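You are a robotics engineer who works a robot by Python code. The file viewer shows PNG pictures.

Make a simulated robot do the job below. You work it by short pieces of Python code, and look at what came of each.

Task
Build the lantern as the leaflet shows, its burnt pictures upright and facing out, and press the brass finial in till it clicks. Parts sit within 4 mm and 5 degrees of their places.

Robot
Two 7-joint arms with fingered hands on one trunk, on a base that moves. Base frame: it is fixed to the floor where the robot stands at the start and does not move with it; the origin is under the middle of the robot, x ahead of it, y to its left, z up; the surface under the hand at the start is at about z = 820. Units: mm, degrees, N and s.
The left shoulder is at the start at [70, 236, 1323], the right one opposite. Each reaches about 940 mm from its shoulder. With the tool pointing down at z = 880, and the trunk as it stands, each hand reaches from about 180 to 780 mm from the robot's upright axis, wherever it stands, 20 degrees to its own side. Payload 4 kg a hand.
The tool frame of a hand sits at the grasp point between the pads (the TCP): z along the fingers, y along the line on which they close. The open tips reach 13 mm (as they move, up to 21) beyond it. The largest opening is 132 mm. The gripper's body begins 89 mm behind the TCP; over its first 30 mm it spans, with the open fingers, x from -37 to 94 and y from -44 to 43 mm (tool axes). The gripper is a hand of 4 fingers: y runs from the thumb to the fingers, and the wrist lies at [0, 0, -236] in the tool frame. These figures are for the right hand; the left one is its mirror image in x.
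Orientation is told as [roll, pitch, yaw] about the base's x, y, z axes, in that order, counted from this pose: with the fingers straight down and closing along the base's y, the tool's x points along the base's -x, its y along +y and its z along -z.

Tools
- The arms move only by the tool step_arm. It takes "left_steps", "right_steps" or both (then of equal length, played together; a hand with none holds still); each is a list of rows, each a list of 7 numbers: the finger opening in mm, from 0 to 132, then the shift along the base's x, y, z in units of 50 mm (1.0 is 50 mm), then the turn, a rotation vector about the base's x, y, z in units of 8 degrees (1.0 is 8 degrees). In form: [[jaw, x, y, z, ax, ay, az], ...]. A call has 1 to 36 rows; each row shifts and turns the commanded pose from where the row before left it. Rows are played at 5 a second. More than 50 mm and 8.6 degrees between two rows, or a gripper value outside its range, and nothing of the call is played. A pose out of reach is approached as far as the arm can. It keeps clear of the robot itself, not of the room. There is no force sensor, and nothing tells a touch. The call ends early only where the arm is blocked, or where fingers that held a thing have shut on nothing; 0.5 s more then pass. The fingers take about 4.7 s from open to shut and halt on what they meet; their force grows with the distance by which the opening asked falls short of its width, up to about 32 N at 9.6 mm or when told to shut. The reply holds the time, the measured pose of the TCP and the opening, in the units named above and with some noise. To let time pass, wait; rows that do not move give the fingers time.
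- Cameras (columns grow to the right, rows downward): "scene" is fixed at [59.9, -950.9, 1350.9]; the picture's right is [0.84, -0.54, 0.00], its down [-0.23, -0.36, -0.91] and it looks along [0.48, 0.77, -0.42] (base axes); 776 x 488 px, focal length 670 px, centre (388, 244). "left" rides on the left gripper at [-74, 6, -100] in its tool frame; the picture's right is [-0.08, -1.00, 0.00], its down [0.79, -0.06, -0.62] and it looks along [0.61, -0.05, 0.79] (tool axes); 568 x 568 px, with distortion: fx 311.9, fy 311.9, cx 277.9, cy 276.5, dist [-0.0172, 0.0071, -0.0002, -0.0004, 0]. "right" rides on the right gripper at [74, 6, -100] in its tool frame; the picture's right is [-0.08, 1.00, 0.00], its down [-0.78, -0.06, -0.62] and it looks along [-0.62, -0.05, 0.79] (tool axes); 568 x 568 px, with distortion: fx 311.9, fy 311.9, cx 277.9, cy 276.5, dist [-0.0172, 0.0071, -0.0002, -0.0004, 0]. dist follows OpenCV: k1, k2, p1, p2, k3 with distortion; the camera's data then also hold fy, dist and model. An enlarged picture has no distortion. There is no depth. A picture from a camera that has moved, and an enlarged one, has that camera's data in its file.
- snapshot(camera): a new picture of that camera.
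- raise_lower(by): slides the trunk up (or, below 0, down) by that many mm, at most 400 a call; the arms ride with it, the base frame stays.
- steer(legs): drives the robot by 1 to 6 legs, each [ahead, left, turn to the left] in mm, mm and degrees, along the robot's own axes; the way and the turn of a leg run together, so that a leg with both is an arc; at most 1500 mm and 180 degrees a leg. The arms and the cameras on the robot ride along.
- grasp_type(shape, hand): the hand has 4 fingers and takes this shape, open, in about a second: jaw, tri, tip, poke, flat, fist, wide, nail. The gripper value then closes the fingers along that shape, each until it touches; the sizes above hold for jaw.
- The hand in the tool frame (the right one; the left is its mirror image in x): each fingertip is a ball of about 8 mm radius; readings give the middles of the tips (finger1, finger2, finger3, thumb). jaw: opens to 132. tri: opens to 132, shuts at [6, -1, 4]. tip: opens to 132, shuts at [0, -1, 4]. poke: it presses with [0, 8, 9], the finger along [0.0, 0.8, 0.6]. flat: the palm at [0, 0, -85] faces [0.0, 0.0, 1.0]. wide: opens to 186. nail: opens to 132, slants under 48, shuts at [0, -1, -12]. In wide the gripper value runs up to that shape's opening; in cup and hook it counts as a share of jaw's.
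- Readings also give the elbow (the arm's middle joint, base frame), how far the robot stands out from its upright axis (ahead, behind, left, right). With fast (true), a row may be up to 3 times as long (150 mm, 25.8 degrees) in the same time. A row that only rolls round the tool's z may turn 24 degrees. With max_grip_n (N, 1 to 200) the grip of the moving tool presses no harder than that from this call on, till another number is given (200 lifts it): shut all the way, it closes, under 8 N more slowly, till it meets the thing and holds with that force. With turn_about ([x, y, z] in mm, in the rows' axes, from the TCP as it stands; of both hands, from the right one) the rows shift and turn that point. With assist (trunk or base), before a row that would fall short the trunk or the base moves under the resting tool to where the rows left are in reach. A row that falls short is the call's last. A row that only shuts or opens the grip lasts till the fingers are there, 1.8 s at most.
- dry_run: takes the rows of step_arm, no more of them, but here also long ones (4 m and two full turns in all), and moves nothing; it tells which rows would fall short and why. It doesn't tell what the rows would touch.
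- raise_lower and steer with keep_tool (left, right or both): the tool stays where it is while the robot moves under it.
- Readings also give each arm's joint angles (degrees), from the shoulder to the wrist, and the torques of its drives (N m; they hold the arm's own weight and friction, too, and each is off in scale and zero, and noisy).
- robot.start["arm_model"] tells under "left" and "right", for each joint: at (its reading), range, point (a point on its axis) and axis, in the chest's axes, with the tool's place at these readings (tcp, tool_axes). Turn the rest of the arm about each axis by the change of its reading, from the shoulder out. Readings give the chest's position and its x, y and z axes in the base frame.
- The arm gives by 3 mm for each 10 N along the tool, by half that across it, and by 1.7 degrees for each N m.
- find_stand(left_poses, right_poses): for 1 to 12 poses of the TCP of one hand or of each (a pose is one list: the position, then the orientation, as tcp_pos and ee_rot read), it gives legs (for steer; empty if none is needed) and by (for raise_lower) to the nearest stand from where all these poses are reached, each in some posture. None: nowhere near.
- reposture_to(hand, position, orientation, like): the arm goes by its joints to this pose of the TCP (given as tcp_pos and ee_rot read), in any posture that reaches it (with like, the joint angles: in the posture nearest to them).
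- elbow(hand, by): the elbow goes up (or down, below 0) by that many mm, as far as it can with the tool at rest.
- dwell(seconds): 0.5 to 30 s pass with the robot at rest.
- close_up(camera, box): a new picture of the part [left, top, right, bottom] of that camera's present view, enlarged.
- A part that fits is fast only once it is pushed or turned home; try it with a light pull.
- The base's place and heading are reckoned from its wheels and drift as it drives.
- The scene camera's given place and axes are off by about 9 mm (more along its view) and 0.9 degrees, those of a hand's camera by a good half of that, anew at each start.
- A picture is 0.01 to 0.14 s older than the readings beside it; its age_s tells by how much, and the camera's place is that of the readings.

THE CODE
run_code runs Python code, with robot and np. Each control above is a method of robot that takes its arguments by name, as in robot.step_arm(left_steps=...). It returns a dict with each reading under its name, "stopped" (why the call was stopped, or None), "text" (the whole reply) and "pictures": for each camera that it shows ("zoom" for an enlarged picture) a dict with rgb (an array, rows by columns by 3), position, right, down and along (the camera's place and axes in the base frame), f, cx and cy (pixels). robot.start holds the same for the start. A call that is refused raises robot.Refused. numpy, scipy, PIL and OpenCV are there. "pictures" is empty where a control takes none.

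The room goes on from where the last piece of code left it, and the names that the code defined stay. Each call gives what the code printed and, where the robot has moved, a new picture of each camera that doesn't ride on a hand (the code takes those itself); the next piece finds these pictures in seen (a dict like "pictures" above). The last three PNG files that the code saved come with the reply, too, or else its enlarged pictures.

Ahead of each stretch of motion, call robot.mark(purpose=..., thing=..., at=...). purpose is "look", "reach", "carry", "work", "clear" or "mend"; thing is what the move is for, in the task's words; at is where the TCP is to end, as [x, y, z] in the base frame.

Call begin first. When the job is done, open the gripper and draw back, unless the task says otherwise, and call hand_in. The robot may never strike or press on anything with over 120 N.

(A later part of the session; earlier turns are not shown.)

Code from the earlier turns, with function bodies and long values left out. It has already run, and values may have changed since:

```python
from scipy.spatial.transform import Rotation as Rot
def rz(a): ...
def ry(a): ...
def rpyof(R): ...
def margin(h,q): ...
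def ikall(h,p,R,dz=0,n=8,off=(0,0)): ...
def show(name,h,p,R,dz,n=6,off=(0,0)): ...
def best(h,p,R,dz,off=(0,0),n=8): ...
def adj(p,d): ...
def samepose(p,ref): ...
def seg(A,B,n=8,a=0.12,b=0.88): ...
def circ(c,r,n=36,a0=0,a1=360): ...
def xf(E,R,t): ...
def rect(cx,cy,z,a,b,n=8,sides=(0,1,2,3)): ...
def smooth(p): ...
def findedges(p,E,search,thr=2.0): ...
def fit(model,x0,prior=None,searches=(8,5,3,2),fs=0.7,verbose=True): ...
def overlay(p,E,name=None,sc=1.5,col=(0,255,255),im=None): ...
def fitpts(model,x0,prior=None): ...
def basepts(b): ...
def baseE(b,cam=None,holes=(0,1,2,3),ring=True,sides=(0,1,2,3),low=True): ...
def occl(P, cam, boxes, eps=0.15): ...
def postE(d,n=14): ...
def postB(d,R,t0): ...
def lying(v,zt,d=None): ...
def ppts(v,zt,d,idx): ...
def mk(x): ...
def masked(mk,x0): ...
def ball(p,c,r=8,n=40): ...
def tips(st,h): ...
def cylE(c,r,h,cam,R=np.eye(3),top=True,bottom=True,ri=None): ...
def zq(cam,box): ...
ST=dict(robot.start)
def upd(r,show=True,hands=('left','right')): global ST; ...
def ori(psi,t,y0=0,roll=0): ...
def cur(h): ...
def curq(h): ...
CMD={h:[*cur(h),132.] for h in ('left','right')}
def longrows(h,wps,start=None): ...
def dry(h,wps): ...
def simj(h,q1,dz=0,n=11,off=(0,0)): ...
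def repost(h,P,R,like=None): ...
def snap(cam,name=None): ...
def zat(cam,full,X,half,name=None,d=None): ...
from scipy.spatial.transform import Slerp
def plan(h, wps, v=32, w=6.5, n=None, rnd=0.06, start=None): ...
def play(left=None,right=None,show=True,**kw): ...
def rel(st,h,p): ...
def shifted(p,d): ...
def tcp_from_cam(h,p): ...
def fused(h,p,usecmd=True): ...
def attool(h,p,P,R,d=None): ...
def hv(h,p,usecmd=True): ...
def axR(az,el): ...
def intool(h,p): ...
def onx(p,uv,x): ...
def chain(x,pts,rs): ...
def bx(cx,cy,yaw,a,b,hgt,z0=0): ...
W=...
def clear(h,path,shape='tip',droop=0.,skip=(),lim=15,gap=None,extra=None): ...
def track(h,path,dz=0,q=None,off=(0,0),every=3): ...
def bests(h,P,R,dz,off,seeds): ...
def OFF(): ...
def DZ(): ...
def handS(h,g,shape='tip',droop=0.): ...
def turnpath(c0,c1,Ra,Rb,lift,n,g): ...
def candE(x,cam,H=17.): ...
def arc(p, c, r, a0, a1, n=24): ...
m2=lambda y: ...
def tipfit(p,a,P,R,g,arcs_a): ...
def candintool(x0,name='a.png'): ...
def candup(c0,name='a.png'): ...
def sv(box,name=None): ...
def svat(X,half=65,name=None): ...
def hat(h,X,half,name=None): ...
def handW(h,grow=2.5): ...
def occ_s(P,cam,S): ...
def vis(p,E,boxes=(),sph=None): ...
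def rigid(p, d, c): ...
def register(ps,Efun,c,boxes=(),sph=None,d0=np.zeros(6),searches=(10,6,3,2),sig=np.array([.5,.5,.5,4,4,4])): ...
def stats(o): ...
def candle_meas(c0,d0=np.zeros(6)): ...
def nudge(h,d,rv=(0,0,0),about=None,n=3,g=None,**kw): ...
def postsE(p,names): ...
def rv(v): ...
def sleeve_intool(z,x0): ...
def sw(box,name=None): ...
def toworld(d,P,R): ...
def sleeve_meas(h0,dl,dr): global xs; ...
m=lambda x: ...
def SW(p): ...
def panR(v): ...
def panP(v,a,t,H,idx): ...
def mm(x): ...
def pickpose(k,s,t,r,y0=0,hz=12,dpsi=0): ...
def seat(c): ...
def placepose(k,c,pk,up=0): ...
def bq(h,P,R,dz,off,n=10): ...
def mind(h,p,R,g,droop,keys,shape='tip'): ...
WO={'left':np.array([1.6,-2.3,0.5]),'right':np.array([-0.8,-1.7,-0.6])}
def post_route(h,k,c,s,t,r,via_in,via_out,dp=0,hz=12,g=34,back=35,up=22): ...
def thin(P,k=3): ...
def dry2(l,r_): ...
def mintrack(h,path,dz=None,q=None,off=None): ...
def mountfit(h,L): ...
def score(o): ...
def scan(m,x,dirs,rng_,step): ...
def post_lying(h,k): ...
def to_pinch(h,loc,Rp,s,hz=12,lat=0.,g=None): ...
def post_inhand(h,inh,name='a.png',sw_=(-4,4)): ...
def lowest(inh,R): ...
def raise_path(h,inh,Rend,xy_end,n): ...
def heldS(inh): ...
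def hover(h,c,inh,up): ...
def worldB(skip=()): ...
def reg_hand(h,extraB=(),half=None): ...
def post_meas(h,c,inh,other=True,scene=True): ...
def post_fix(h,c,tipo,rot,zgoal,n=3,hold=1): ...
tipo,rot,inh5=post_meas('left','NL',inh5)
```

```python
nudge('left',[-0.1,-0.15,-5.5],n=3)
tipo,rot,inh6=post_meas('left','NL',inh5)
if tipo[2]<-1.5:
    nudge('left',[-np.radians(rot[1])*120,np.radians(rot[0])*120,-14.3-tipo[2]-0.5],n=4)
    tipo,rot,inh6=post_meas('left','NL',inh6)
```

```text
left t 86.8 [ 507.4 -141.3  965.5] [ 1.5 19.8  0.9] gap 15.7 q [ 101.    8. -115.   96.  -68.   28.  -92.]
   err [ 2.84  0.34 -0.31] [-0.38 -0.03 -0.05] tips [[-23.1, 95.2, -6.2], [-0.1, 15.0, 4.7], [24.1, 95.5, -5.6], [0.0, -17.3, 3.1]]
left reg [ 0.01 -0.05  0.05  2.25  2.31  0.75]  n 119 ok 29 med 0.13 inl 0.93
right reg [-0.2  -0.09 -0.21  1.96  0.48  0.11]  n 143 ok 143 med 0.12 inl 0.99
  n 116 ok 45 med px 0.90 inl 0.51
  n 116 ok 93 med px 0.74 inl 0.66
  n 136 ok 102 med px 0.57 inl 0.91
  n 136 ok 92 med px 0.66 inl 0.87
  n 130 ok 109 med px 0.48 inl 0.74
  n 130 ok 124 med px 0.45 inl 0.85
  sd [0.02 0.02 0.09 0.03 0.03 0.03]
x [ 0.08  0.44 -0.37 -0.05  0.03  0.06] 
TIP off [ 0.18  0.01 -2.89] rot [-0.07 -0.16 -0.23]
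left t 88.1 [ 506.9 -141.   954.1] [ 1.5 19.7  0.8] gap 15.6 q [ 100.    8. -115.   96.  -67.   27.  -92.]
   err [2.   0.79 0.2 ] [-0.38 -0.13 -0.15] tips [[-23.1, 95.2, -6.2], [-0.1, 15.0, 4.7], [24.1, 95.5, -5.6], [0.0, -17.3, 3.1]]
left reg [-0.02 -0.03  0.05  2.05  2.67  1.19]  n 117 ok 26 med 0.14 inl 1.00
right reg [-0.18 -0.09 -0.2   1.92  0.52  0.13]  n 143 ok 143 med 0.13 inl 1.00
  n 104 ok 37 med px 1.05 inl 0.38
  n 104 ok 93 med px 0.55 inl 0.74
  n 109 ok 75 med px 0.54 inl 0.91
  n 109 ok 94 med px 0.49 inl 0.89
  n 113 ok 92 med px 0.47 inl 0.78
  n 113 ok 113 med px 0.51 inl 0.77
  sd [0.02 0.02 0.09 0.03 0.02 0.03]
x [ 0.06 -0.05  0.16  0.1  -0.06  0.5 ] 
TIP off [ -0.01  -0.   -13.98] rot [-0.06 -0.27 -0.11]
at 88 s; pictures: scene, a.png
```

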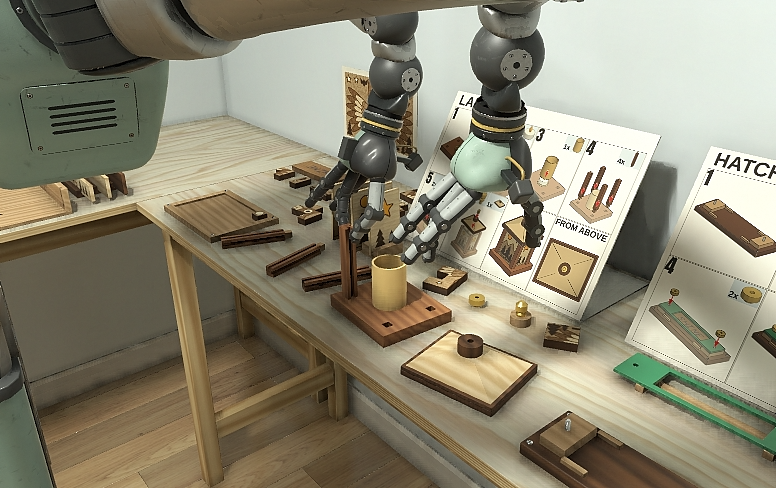

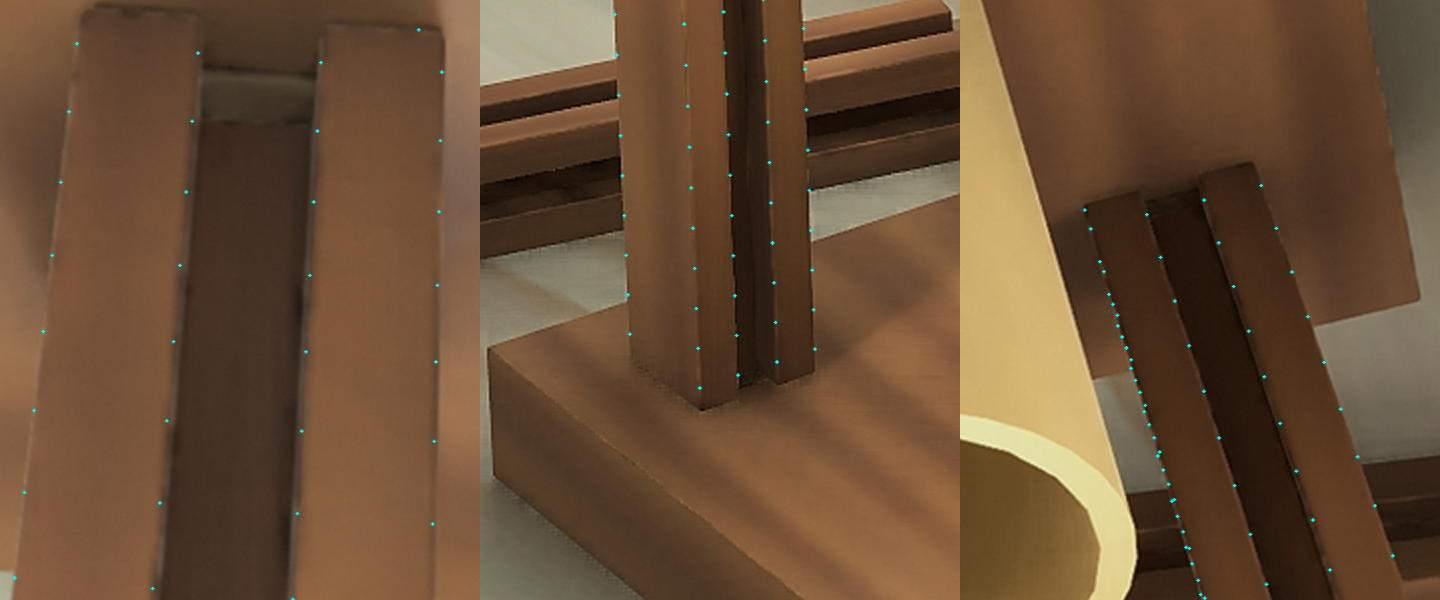

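```python
Rs,ts=seat('NL'); W['postNL']=(Rs,ts,(-9,-9,0),(9,9,120))
W['owl1']=bx(612,241,14,13,37,15)
WO['left']=np.array([-1.5,-3.0,-1.0])
def to_post(h,k,s,t,r,y0,via,up=22,g=32,w=7.6):
    pk=pickpose(k,s,t,r,y0); p,R,G=CMD[h]; sl=Slerp([0,1],Rot.from_matrix([R,pk[1]]))
    return plan(h,[(p+[0,0,32],R,g)]+[(np.array(P,float),sl(f).as_matrix() if np.isscalar(f) else f,g) for P,f in via]+[(pk[0]+WO[h]+[0,0,up],pk[1],g)],w=w),pk
A,pk=to_post('left','P1',12,10,0,180,[([450,100,950],ori(0,8,125))])
print(len(A),max(np.linalg.norm(r[4:])*8 for r in longrows('left',A)))
clear('left',A); clear('left',[(*pk,30)],skip=('P1',),lim=8); clear('left',[(*pk,16)],skip=('P1',),lim=8,droop=.4)
dry('left',thin(A,2)+[(pk[0],pk[1],30),(pk[0]+[90,-22,110],ori(-13.8,15,180),0),(np.array([540,-40,990.]),ori(-50,15,180),0),(np.array([582,-137,952.]),ori(-87.7,15,180),0)]);
```

```text
26 7.299257704754968
clearance: [(('postNL', 'f2'), (5.9, 0)), (('postNL', 'th'), (6.3, 4)), (('P1', 'th'), (11.0, 25))]
clearance: [(('table', 'th'), (2.6, 0)), (('table', 'f2'), (2.8, 0)), (('trayR', 'th'), (3.2, 0)), (('trayN', 'th'), (5.8, 0)), (('tray', 'th'), (5.9, 0))]
clearance: [(('table', 'th'), (2.6, 0)), (('table', 'f2'), (2.8, 0))]
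every row is in reach
at 88 s; pictures: scene
```

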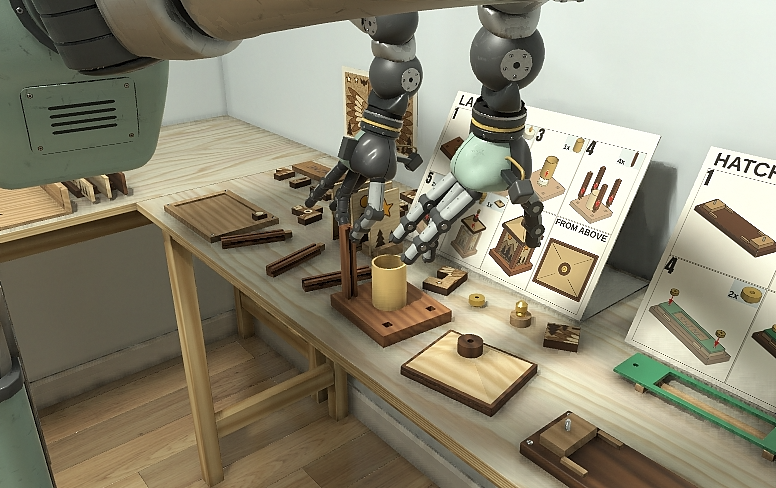

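```python
p,R,g=CMD['left']; q=p+[0,0,-1.0]
play(left=[(q,R,0)],show=False)
robot.mark(purpose='clear',thing='near left post',at=[float(v) for v in q+[0,0,32]])
play(left=[(q,R,30)],show=False)
A,pk=to_post('left','P1',13,10,0,180,[([450,100,950],ori(0,8,125))],g=30); A=[(a,b,30 if i<8 else 26.5) for i,(a,b,c) in enumerate(A)]
robot.mark(purpose='reach',thing='second post',at=[float(v) for v in pk[0]])
play(left=A); print(ST['left_elbow'])
x,loc,Rp,inh=post_lying('left','P1'); snap('left','c.png');
```

```text
left t 95.6 [417.4 185.9 858.5] [ -0.1   9.7 166.1] gap 25.9 q [  86.   82. -125.  134.  -51.  -31.   27.]
   err [-0.75  2.35  0.56] [ 0.17  0.27 -0.06] tips [[-23.1, 98.7, -8.6], [-0.2, 21.5, 4.9], [23.1, 102.7, -13.0], [-0.2, -22.3, 4.5]]
[243.1, 426.3, 1297.3]
  n 111 ok 65 med px 0.32 inl 0.94
  n 111 ok 81 med px 0.27 inl 0.94
  sd [0.07 0.03 0.07 0.02]
post [523.55 158.39 830.52 -13.76] vs [0.7  0.09 1.62 0.06] pinch: height 32.94 left 1.43 from end 12.06
at 96 s; pictures: scene, b.png, c.png
```

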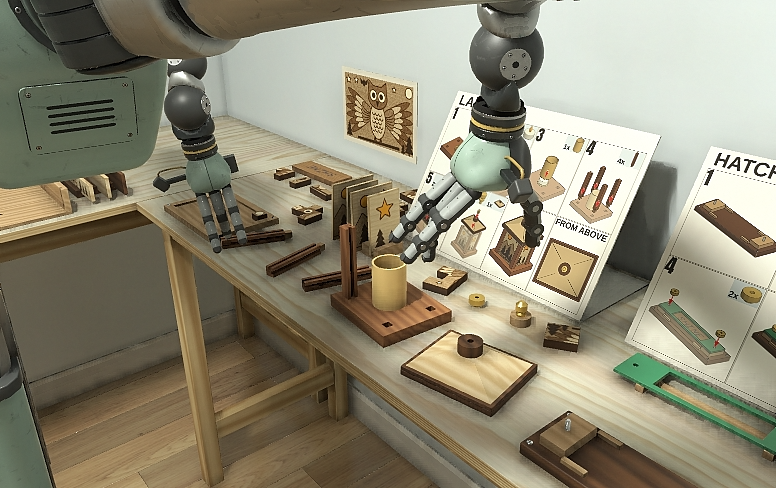

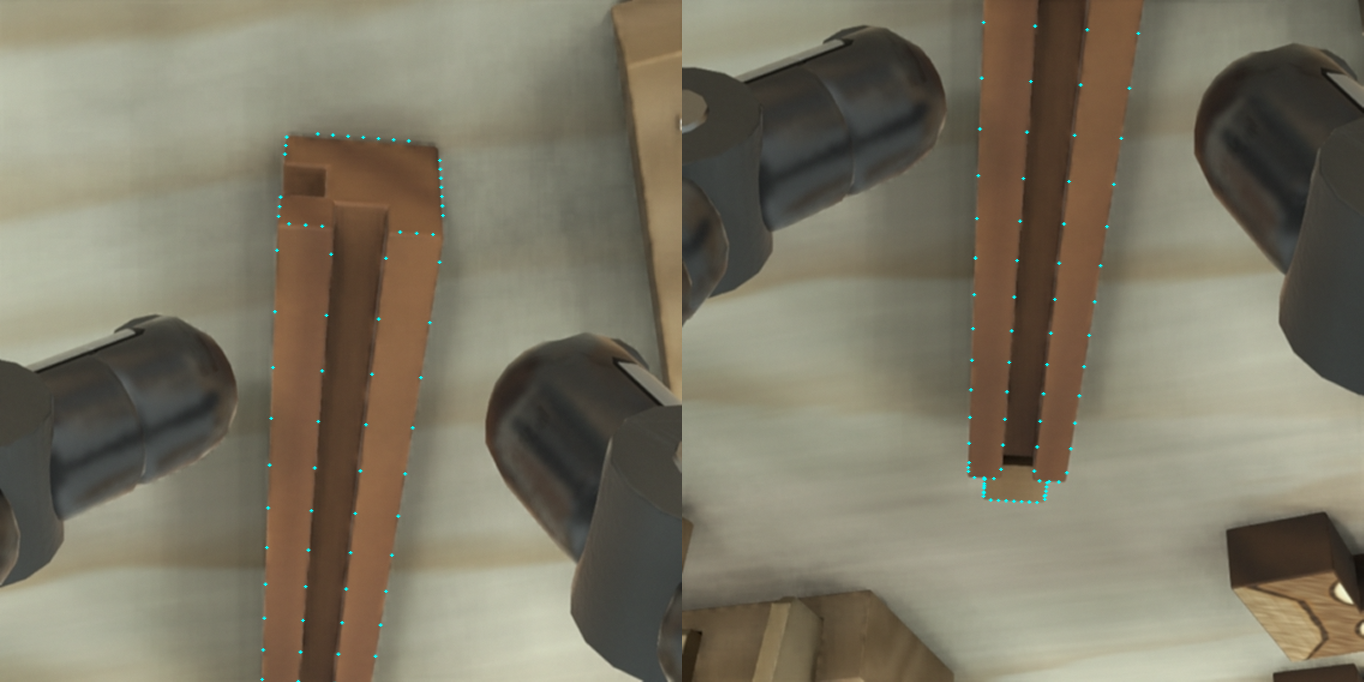

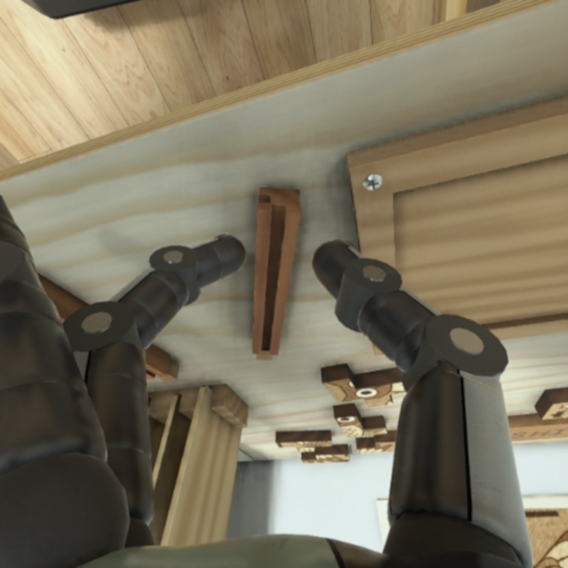

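```python
play(left=to_pinch('left',loc,Rp,12,11.8,0.0))
x,loc,Rp,inh=post_lying('left','P1')
def swivel(inh,ang):
    c=np.array([0,0,4.]); Q=inh[0]@ry(ang)@inh[0].T; return Q@inh[0],c+Q@(inh[1]-c)
def arc_path(h,inh,dtilt,n=11,drag=0.,lift=38,start=None):
    # raise the pinched end about the tenon's resting edge; the hand turns by dtilt (deg, same sense as the post)
    p,R,g=start or CMD[h]; Rp=R@inh[0]; t0=p+R@inh[1]; c=p+R@[0,0,4.]; ax=Rp[:,1]; e=t0+Rp@[-5.9,0,-15]; out=[]; z0=p[2]+lowest(inh,R)
    vel=np.minimum(1,(np.arange(n)+1)/3.); ss=np.cumsum(vel)/vel.sum()
    for s in ss:
        Q=rv(ax*86*s); Rk=rv(ax*dtilt*s)@R; ik_=swivel(inh,(86-dtilt)*s); P=e+Q@(c-e)-Rk@[0,0,4.]+Rp[:,2]*drag*s; P[2]=z0-lowest(ik_,Rk)+max(0,s-0.8)*5*5; out.append((P,Rk,0))
    P=out[-1][0]; out+=[(P+[0,0,(lift-5)*f],Rk,0) for f in (0.4,0.8,1)]
    return out,swivel(inh,86-dtilt)
for dt in (5,10):
    A,inhp=arc_path('left',inh,dt,drag=10); ph,Rh=hover('left','FL',inhp,14.3+8); print(rpyof(Rh))
    B=plan('left',[([548,-50,988],rz(25)@Rh,0),(ph+[0,0,12],Rh,0),(ph,Rh,0)],start=A[-1],v=28)
    clear('left',[(a-WO['left'],b,c) for a,b,c in A[2:]],gap=16,droop=.4,skip=('P1',)); clear('left',[(a-WO['left'],b,c) for a,b,c in B+[(ph-[0,0,23],Rh,0)]],gap=16,droop=.4,skip=('P1','base','table'),extra=heldS(inhp))
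    dry('left',thin(A,2)+thin(B,2)+[(ph-[0,0,23],Rh,0)]); mintrack('left',thin(A,2)+thin(B,2)+[(ph-[0,0,23],Rh,0)])
```

```text
left t 97.6 [418.6 183.8 836.4] [ -0.1   9.7 166. ] gap 25.9 q [  82.   79. -126.  131.  -46.  -33.   25.]
   err [ 0.84  1.63 -0.4 ] [ 0.17  0.27 -0.16] tips [[-23.1, 98.7, -8.6], [-0.2, 21.5, 4.9], [23.1, 102.7, -13.0], [-0.2, -22.3, 4.5]]
  n 124 ok 81 med px 0.45 inl 0.83
  n 124 ok 90 med px 0.36 inl 0.88
  sd [0.07 0.03 0.06 0.02]
post [522.97 158.09 829.58 -13.77] vs [ 0.12 -0.22  0.68  0.05] pinch: height 12.15 left -0.12 from end 13.33
[-0.08  0.8  92.1 ]
clearance: []
clearance: [(('postNL', 'f1'), (3.2, 14)), (('postNL', 'f3'), (8.8, 14))]
every row is in reach
   margins [11, 9, 9, 10, 10, 10, 10, 12, 15, 17, 19, 21, 23, 23, 23] [ 103.    8. -119.   98.  -61.    9.    2.]
[-0.07 -4.2  92.1 ]
clearance: []
clearance: [(('postNL', 'f1'), (2.0, 14)), (('postNL', 'f3'), (9.9, 14))]
every row is in reach
   margins [11, 10, 11, 9, 9, 10, 10, 12, 15, 17, 19, 21, 21, 21, 21] [ 105.    2. -121.   95.  -63.   13.    3.]
at 98 s; pictures: scene, b.png
```

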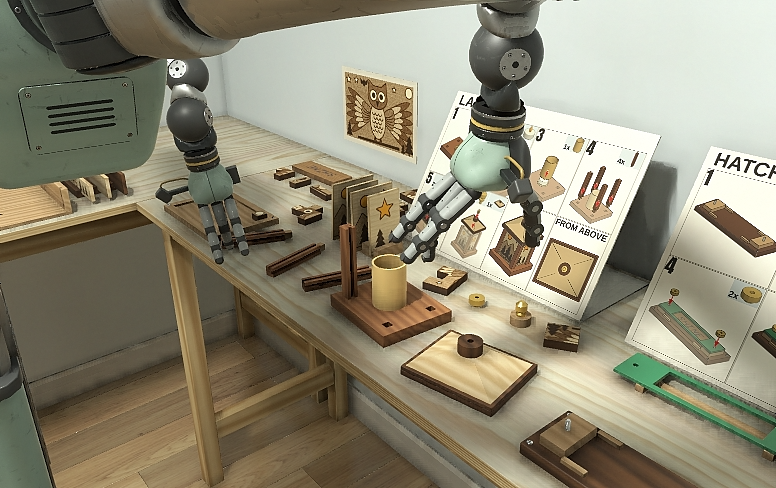

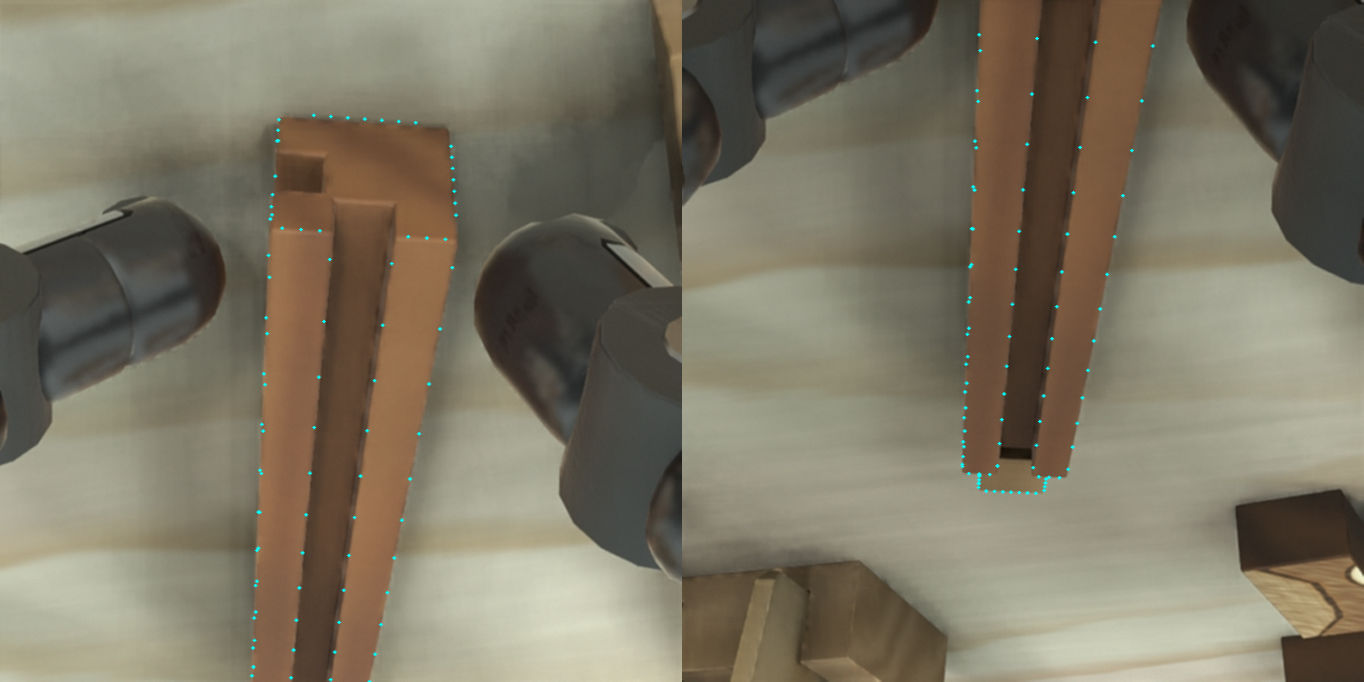

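```python
def pinch_and_raise(h,k,c,inh,loc,Rp,dt,s=11.5,drag=10):
    p,R,g=CMD[h]; d=Rp@[0,-loc[1],120-s-loc[2]]; q=p+d; inh=(inh[0],inh[1]-R.T@d)
    play(**{h:[(q,R,g),(q,R,0)]},max_grip_n=5)
    assert 12<ST[h+'_finger_gap']<19
    A,inhp=arc_path(h,inh,dt,drag=drag); del W[k]
    robot.mark(purpose='carry',thing='post to its hole in the base',at=[float(v) for v in hover(h,c,inhp,0)[0]])
    play(**{h:A}); svat(CMD[h][0]-[0,0,55],80,'c.png')
    return post_inhand(h,inhp,'b.png',(-10,10))
inh4=pinch_and_raise('left','P1','FL',inh,loc,Rp,0)
```

```text
left t 99.1 [418.  184.  837.9] [ -0.2   9.8 166. ] gap 15.9 q [  82.   80. -126.  132.  -46.  -33.   25.]
   err [1.99 1.28 1.1 ] [ 0.24  0.15 -0.14] tips [[-23.5, 97.4, -7.4], [-0.1, 16.3, 4.6], [23.1, 96.8, -6.6], [-1.1, -15.8, 2.6]]
left t 102.2 [528.8 156.5 986.6] [ -0.2   9.8 166. ] gap 15.5 q [ 100.   70. -107.  130.  -75.  -10.   45.]
   err [2.35 0.44 0.43] [ 0.24  0.15 -0.14] tips [[-23.3, 91.1, -2.7], [-0.1, 16.3, 4.6], [22.9, 86.1, 0.0], [-1.1, -15.8, 2.6]]
  n 101 ok 19 med px 0.22 inl 0.74
  n 101 ok 3 med px 0.04 inl 1.00
  sd [0.2  0.11 0.36 0.23 0.06 0.25]
in-hand change (about g1,g2,axis; shift) [-0.14  5.77  1.55  0.11 -0.83  0.21]
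at 102 s; pictures: scene, c.png, b.png
```

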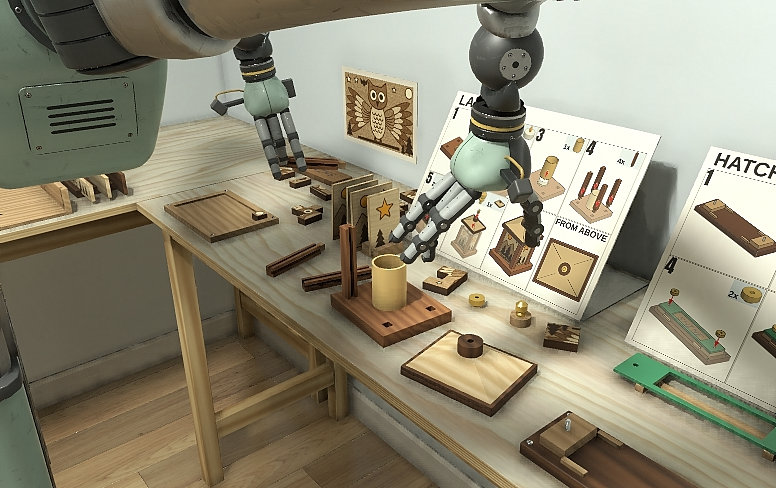

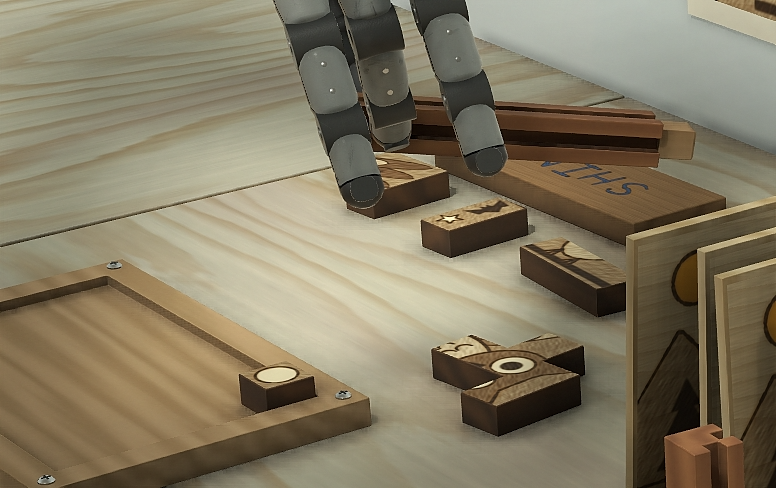

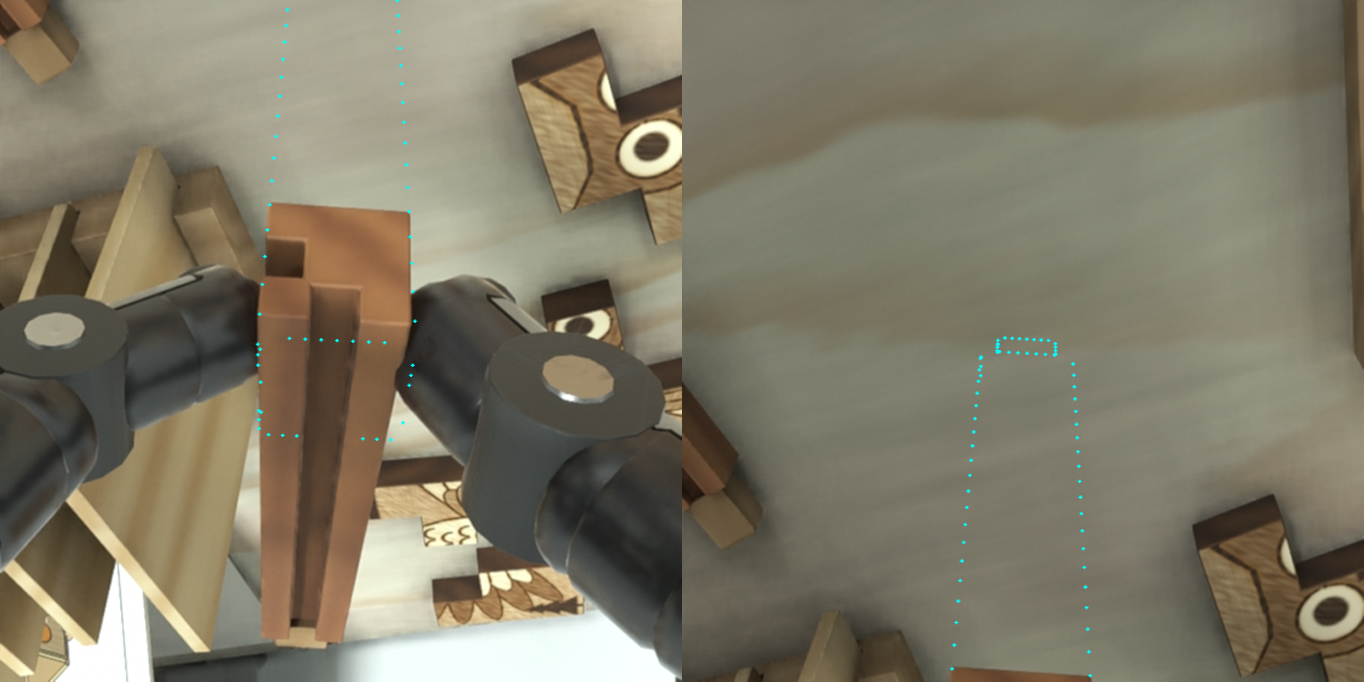

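```python
inh4=post_inhand('left',(inh[0],inh[1]-inh[0]@[0,0,1.8]),'b.png',(-2,16))
print('tips in post frame',inh4[0].T@(np.array([0,16.3,4.6])-inh4[1]),inh4[0].T@(np.array([0,-15.8,2.6])-inh4[1]))
p,R,g=CMD['left']; ax=(R@inh4[0])[:,1]
for a in (20,30,40,50):
    Rk=rv(ax*a)@R; P=np.array([p[0]-15,p[1]+3,820.6-lowest(inh4,Rk)]); print(a,P); dry('left',[(P,Rk,0)]); mintrack('left',plan('left',[(P,Rk,0)]))
for c in ('FR',):
    ph,Rh=hover('left',c,inh4,10); print(c,rpyof(Rh)); show(c,'left',ph,Rh,DZ(),12,OFF()); clear('left',[(ph-[0,0,10],Rh,16)],droop=.4)
```

```text
n 143 ok 143 med px 0.20 inl 0.90
  n 143 ok 8 med px 0.10 inl 1.00
  n 143 ok 89 med px 0.20 inl 0.92
  sd [0.02 0.04 0.16 0.11 0.02 0.13]
in-hand change (about g1,g2,axis; shift) [ 0.74 10.04 -0.55  0.18 -1.3   0.16]
tips in post frame [  2.62 -15.63 108.36] [  4.27  16.49 108.56]
20 [511.45 159.06 893.39]
every row is in reach
   margins [11, 12, 13, 13, 14] [  97.   51. -122.  110.  -70.    2.   43.]
30 [511.45 159.06 909.86]
every row is in reach
   margins [10, 11, 11, 12, 12, 12, 13] [ 102.   42. -130.  103.  -71.   16.   42.]
40 [511.45 159.06 923.61]
every row is in reach
   margins [10, 10, 10, 11, 11, 12, 12, 11, 9] [ 104.   32. -138.   94.  -72.   31.   38.]
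50 [511.45 159.06 934.25]
every row is in reach
   margins [10, 10, 10, 11, 11, 11, 10, 6, 2, 0] [ 103.   21. -147.   83.  -74.   46.   32.]
FR [  2.54 -70.14   0.29]
FR left 0.599999999999909 
     [-10. -16. -60.  99.  67. -12.  65.] m 7 elbow [127. -36. 999.]
     [  56.    1. -103.  102.  -40. -112. -129.] m 3 elbow [ 454.   65. 1122.]
clearance: [(('sleeve2', 'f3'), (14.4, 0)), (('sleeve3', 'f3'), (14.4, 0))]
at 102 s; pictures: scene, b.png
```

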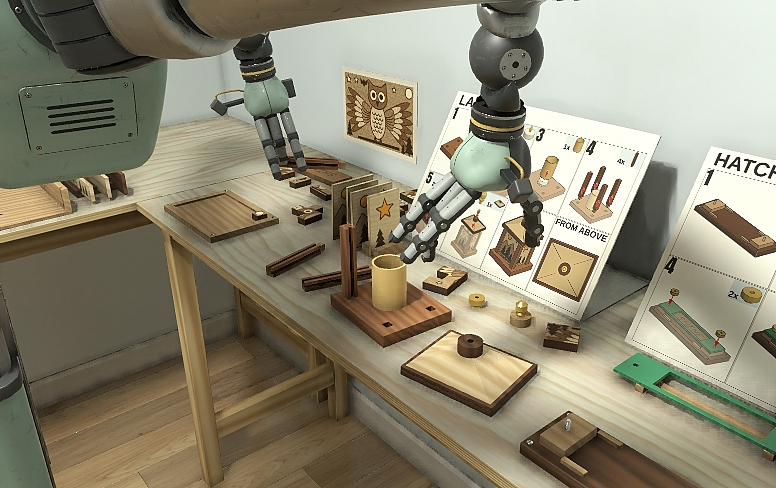

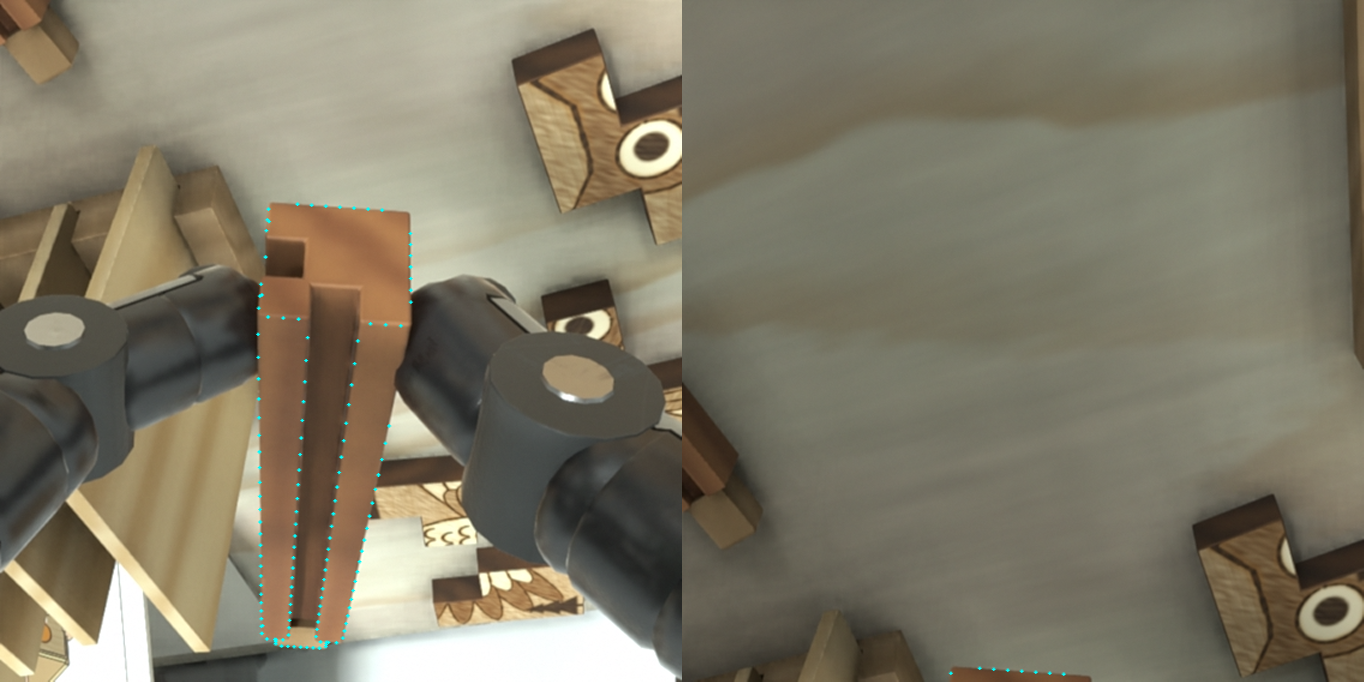

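```python
Rk=rv(ax*20)@R; P=np.array([500,166,821.0-lowest(inh4,Rk)])
A=plan('left',[(P,Rk,0)],v=20); clear('left',[(a-WO['left'],b,c) for a,b,c in A],gap=16,droop=.4,extra=heldS(inh4),skip=('table',))
play(left=A)
play(left=[(P,Rk,0),(P,Rk,0)]+plan('left',[(P+[8,-2,18],Rk,0)],n=4),max_grip_n=2)
svat(CMD['left'][0]+[40,0,-35],80,'c.png')
inh4b=post_inhand('left',inh4,'b.png',(-4,16))
```

```text
clearance: []
left t 104.1 [502.7 166.6 892.8] [  0.3 -10.1 166. ] gap 15.5 q [  94.   55. -118.  112.  -73.   -0.   42.]
   err [ 2.7   0.6  -0.99] [-0.04  0.11 -0.37] tips [[-23.3, 91.1, -2.7], [-0.1, 16.3, 4.6], [22.9, 86.1, 0.0], [-1.1, -15.8, 2.6]]
left t 105.7 [509.5 165.8 910.2] [  0.2 -10.  166. ] gap 14.7 q [  97.   54. -119.  112.  -74.    2.   42.]
   err [ 1.5   1.8  -1.59] [ 0.03 -0.01 -0.38] tips [[-22.8, 93.8, -4.9], [-0.1, 16.3, 4.6], [23.5, 94.1, -6.5], [-1.1, -15.8, 2.6]]
  n 134 ok 132 med px 0.26 inl 0.97
  n 134 ok 8 med px 0.20 inl 1.00
  n 134 ok 68 med px 0.26 inl 0.96
  sd [0.02 0.04 0.17 0.09 0.02 0.16]
in-hand change (about g1,g2,axis; shift) [ 0.87 10.24 -1.73 -0.72 -0.07 -0.34]
at 106 s; pictures: scene, c.png, b.png
```

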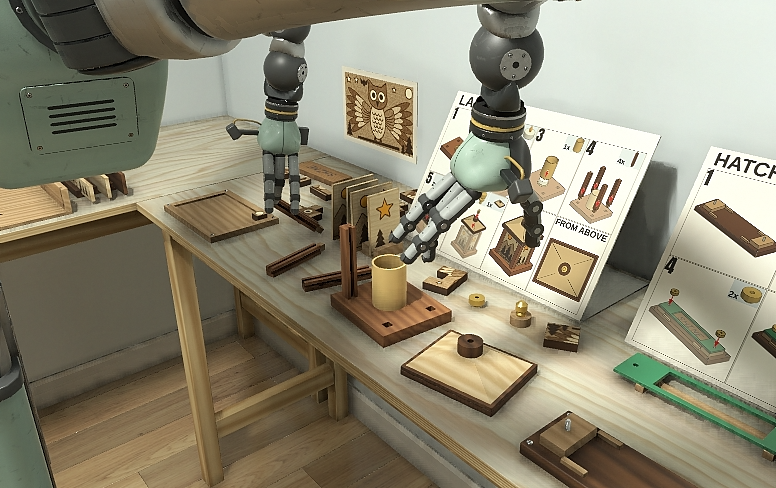

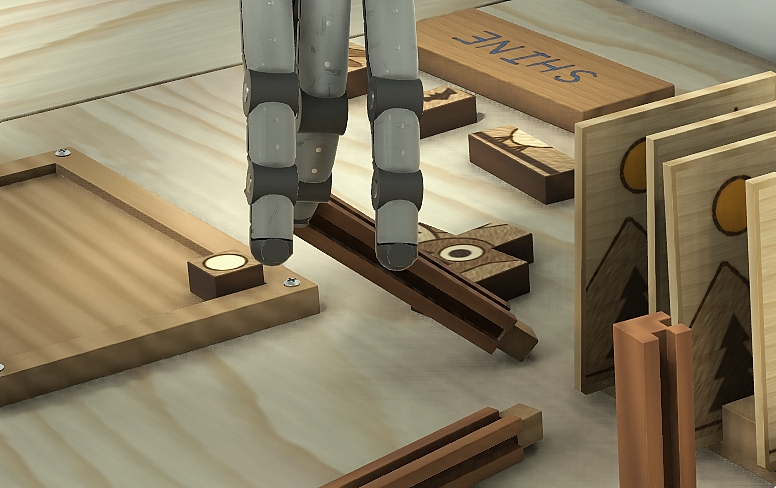

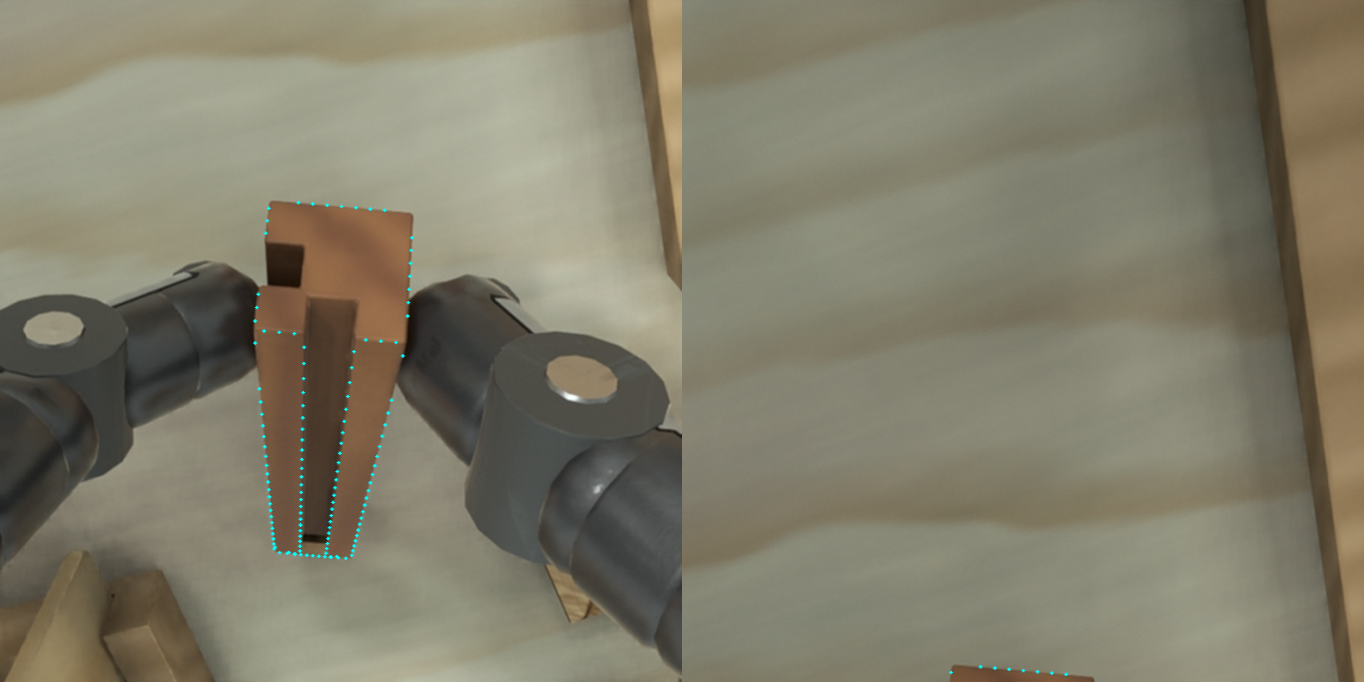

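```python
def arc_path(h,inh,dtilt,n=11,drag=0.,lift=38,start=None):
    p,R,g=start or CMD[h]; Rp=R@inh[0]; t0=p+R@inh[1]; c=p+R@[0,0,4.]; ax=Rp[:,1]*[1,1,0]; ax/=np.linalg.norm(ax); back=np.cross([0,0,1.],ax); e=t0+Rp@[-5.9,0,-15]; out=[]; z0=p[2]+lowest(inh,R)
    rest=86-np.degrees(np.arcsin(Rp[2,2])); vel=np.minimum(1,(np.arange(n)+1)/3.); ss=np.cumsum(vel)/vel.sum()
    for s in ss:
        Q=rv(ax*rest*s); Rk=rv(ax*dtilt*s)@R; ik_=swivel(inh,(rest-dtilt)*s); P=e+Q@(c-e)-Rk@[0,0,4.]+back*drag*s; P[2]=z0-lowest(ik_,Rk)+max(0,s-0.8)*5*5; out.append((P,Rk,0))
    P=out[-1][0]; out+=[(P+[0,0,(lift-5)*f],Rk,0) for f in (0.4,0.8,1)]
    return out,swivel(inh,rest-dtilt)
A,inhp=arc_path('left',inh4b,-22,n=8,drag=45); print(A[-1][0],rpyof(A[-1][1]))
clear('left',[(a-WO['left'],b,c) for a,b,c in A],gap=16,droop=.4); r=dry('left',A)
if 'every row' in r['text']:
    play(left=A); svat(CMD['left'][0]-[0,0,55],80,'c.png'); inh4=post_inhand('left',inhp,'b.png',(-40,8))
```

```text
[549.76 153.98 986.47] [  0.19  12.   166.38]
clearance: []
every row is in reach
left t 108.4 [550.4 155.  984.3] [  0.2  12.  166.3] gap 13.5 q [ 104.   68. -113.  128.  -70.  -10.   44.]
   err [ 0.64  1.02 -2.17] [-0.01  0.01 -0.08] tips [[-23.5, 94.5, -6.0], [-0.1, 16.3, 4.6], [22.7, 94.7, -6.0], [-0.3, -17.5, 3.2]]
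  n 81 ok 81 med px 0.16 inl 0.98
  n 81 ok 46 med px 0.14 inl 1.00
  sd [0.03 0.04 0.22 0.07 0.04 0.17]
in-hand change (about g1,g2,axis; shift) [ -1.53 -19.59  -0.12  -0.52   0.23  -1.22]
at 108 s; pictures: scene, c.png, b.png
```

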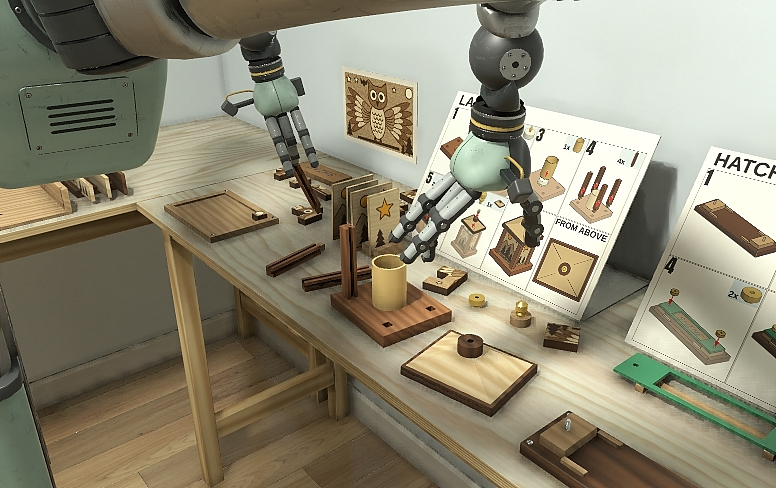

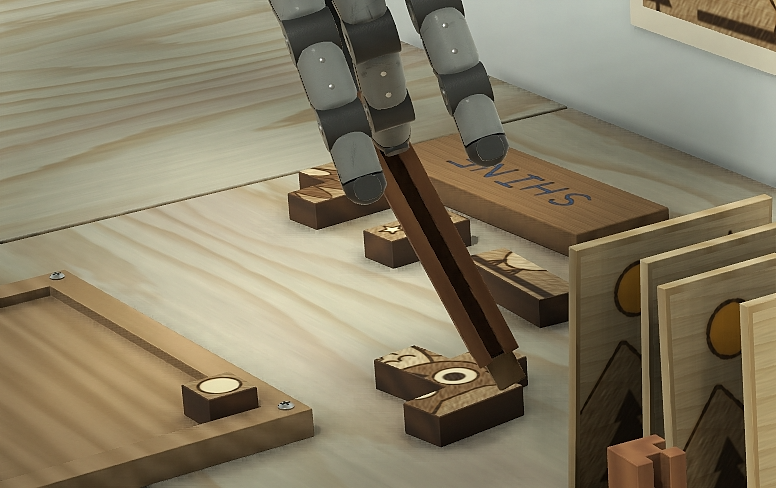

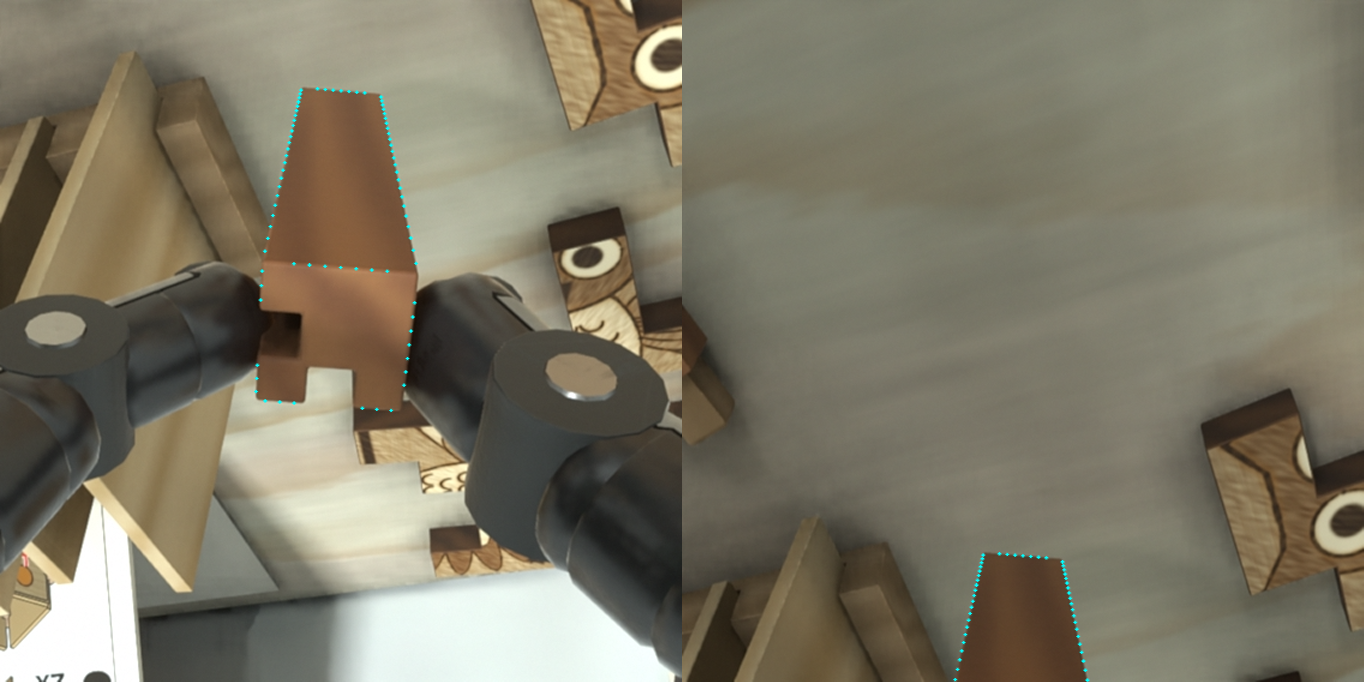

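```python
print('tips in post frame',inh4[0].T@(np.array([0,16.3,4.6])-inh4[1]),inh4[0].T@(np.array([0,-17,3])-inh4[1]))
for extra in (0,8,16):
    ih=swivel(inh4,extra); ph,Rh=hover('left','FL',ih,0); print(extra,rpyof(Rh))
    clear('left',[(ph-WO['left'],Rh,16)],droop=.4,lim=8); clear('left',[(ph-WO['left'],Rh,28)],droop=0,lim=8)
p,R,g=CMD['left']; ax=(R@inh4[0])[:,1]*[1,1,0]; ax/=np.linalg.norm(ax)
dry('left',[(p+[-5,-15,-15],rv(-ax*14)@R,0)]); mintrack('left',[(p+[-5,-15,-15],rv(-ax*14)@R,0)]);
```

```text
tips in post frame [  4.21 -15.8  109.62] [  4.47  17.52 110.52]
0 [  1.18 -11.54  92.12]
clearance: [(('postNL', 'f1'), (1.2, 0))]
clearance: []
8 [ 1.16 -3.54 92.12]
clearance: [(('postNL', 'f1'), (1.9, 0))]
clearance: []
16 [ 1.14  4.46 92.12]
clearance: [(('postNL', 'f1'), (3.2, 0))]
clearance: []
every row is in reach
   margins [8] [  92.   76. -107.  136.  -58.  -28.   38.]
at 108 s; pictures: scene
```

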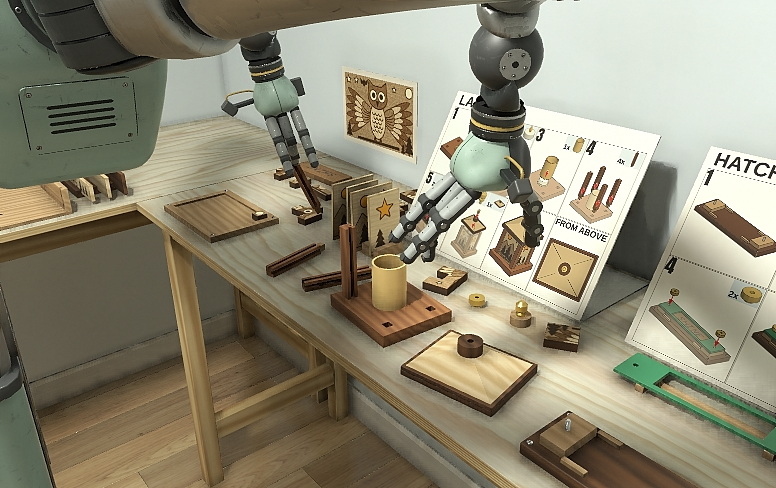

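```python
ph,Rh=hover('left','FL',inh4,14.3+7)
B=plan('left',[([540,110,988],rz(62)@Rh,0),([550,-50,988],rz(25)@Rh,0),(ph+[0,0,10],Rh,0),(ph,Rh,0)],v=26)
clear('left',[(a-WO['left'],b,c) for a,b,c in B],gap=16,droop=.4,skip=('table',),extra=heldS(inh4)); r=dry('left',B+[(ph-[0,0,22],Rh,0)])
if 'every row' in r['text']:
    play(left=B,max_grip_n=3.5); snap('left','b.png'); snap('right','c.png')
    tipo,rot,inh5=post_meas('left','FL',inh4)
```

```text
clearance: [(('base', 'held'), (5.4, 16))]
every row is in reach
left t 112.8 [ 582.5 -142.3  974.3] [  0.9 -11.7  92.1] gap 14.8 q [ 108.   -3. -121.   91.  -70.   19.    3.]
   err [ 0.62  2.17 -0.6 ] [ 0.17 -0.26 -0.08] tips [[-22.6, 89.5, -2.1], [-0.1, 16.3, 4.6], [23.1, 88.9, -1.8], [0.2, -16.3, 3.9]]
left reg [ 0.02 -0.06  0.03  1.56  3.86  0.83]  n 76 ok 76 med 0.24 inl 0.95
right reg [-0.15 -0.06 -0.19  2.    0.71  0.74]  n 139 ok 139 med 0.12 inl 1.00
  n 72 ok 51 med px 0.30 inl 0.88
  n 72 ok 69 med px 0.47 inl 0.86
  n 88 ok 51 med px 0.27 inl 0.92
  n 88 ok 86 med px 0.20 inl 0.95
  n 145 ok 85 med px 0.38 inl 0.94
  n 145 ok 131 med px 0.33 inl 0.96
  sd [0.01 0.02 0.07 0.01 0.02 0.03]
x [-0.32 -1.86  0.01 -0.32 -0.26  0.15] 
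TIP off [ 0.34 -2.09  7.27] rot [-1.7  -0.03 -0.02]
at 113 s; pictures: scene, b.png, c.png, a.png
```

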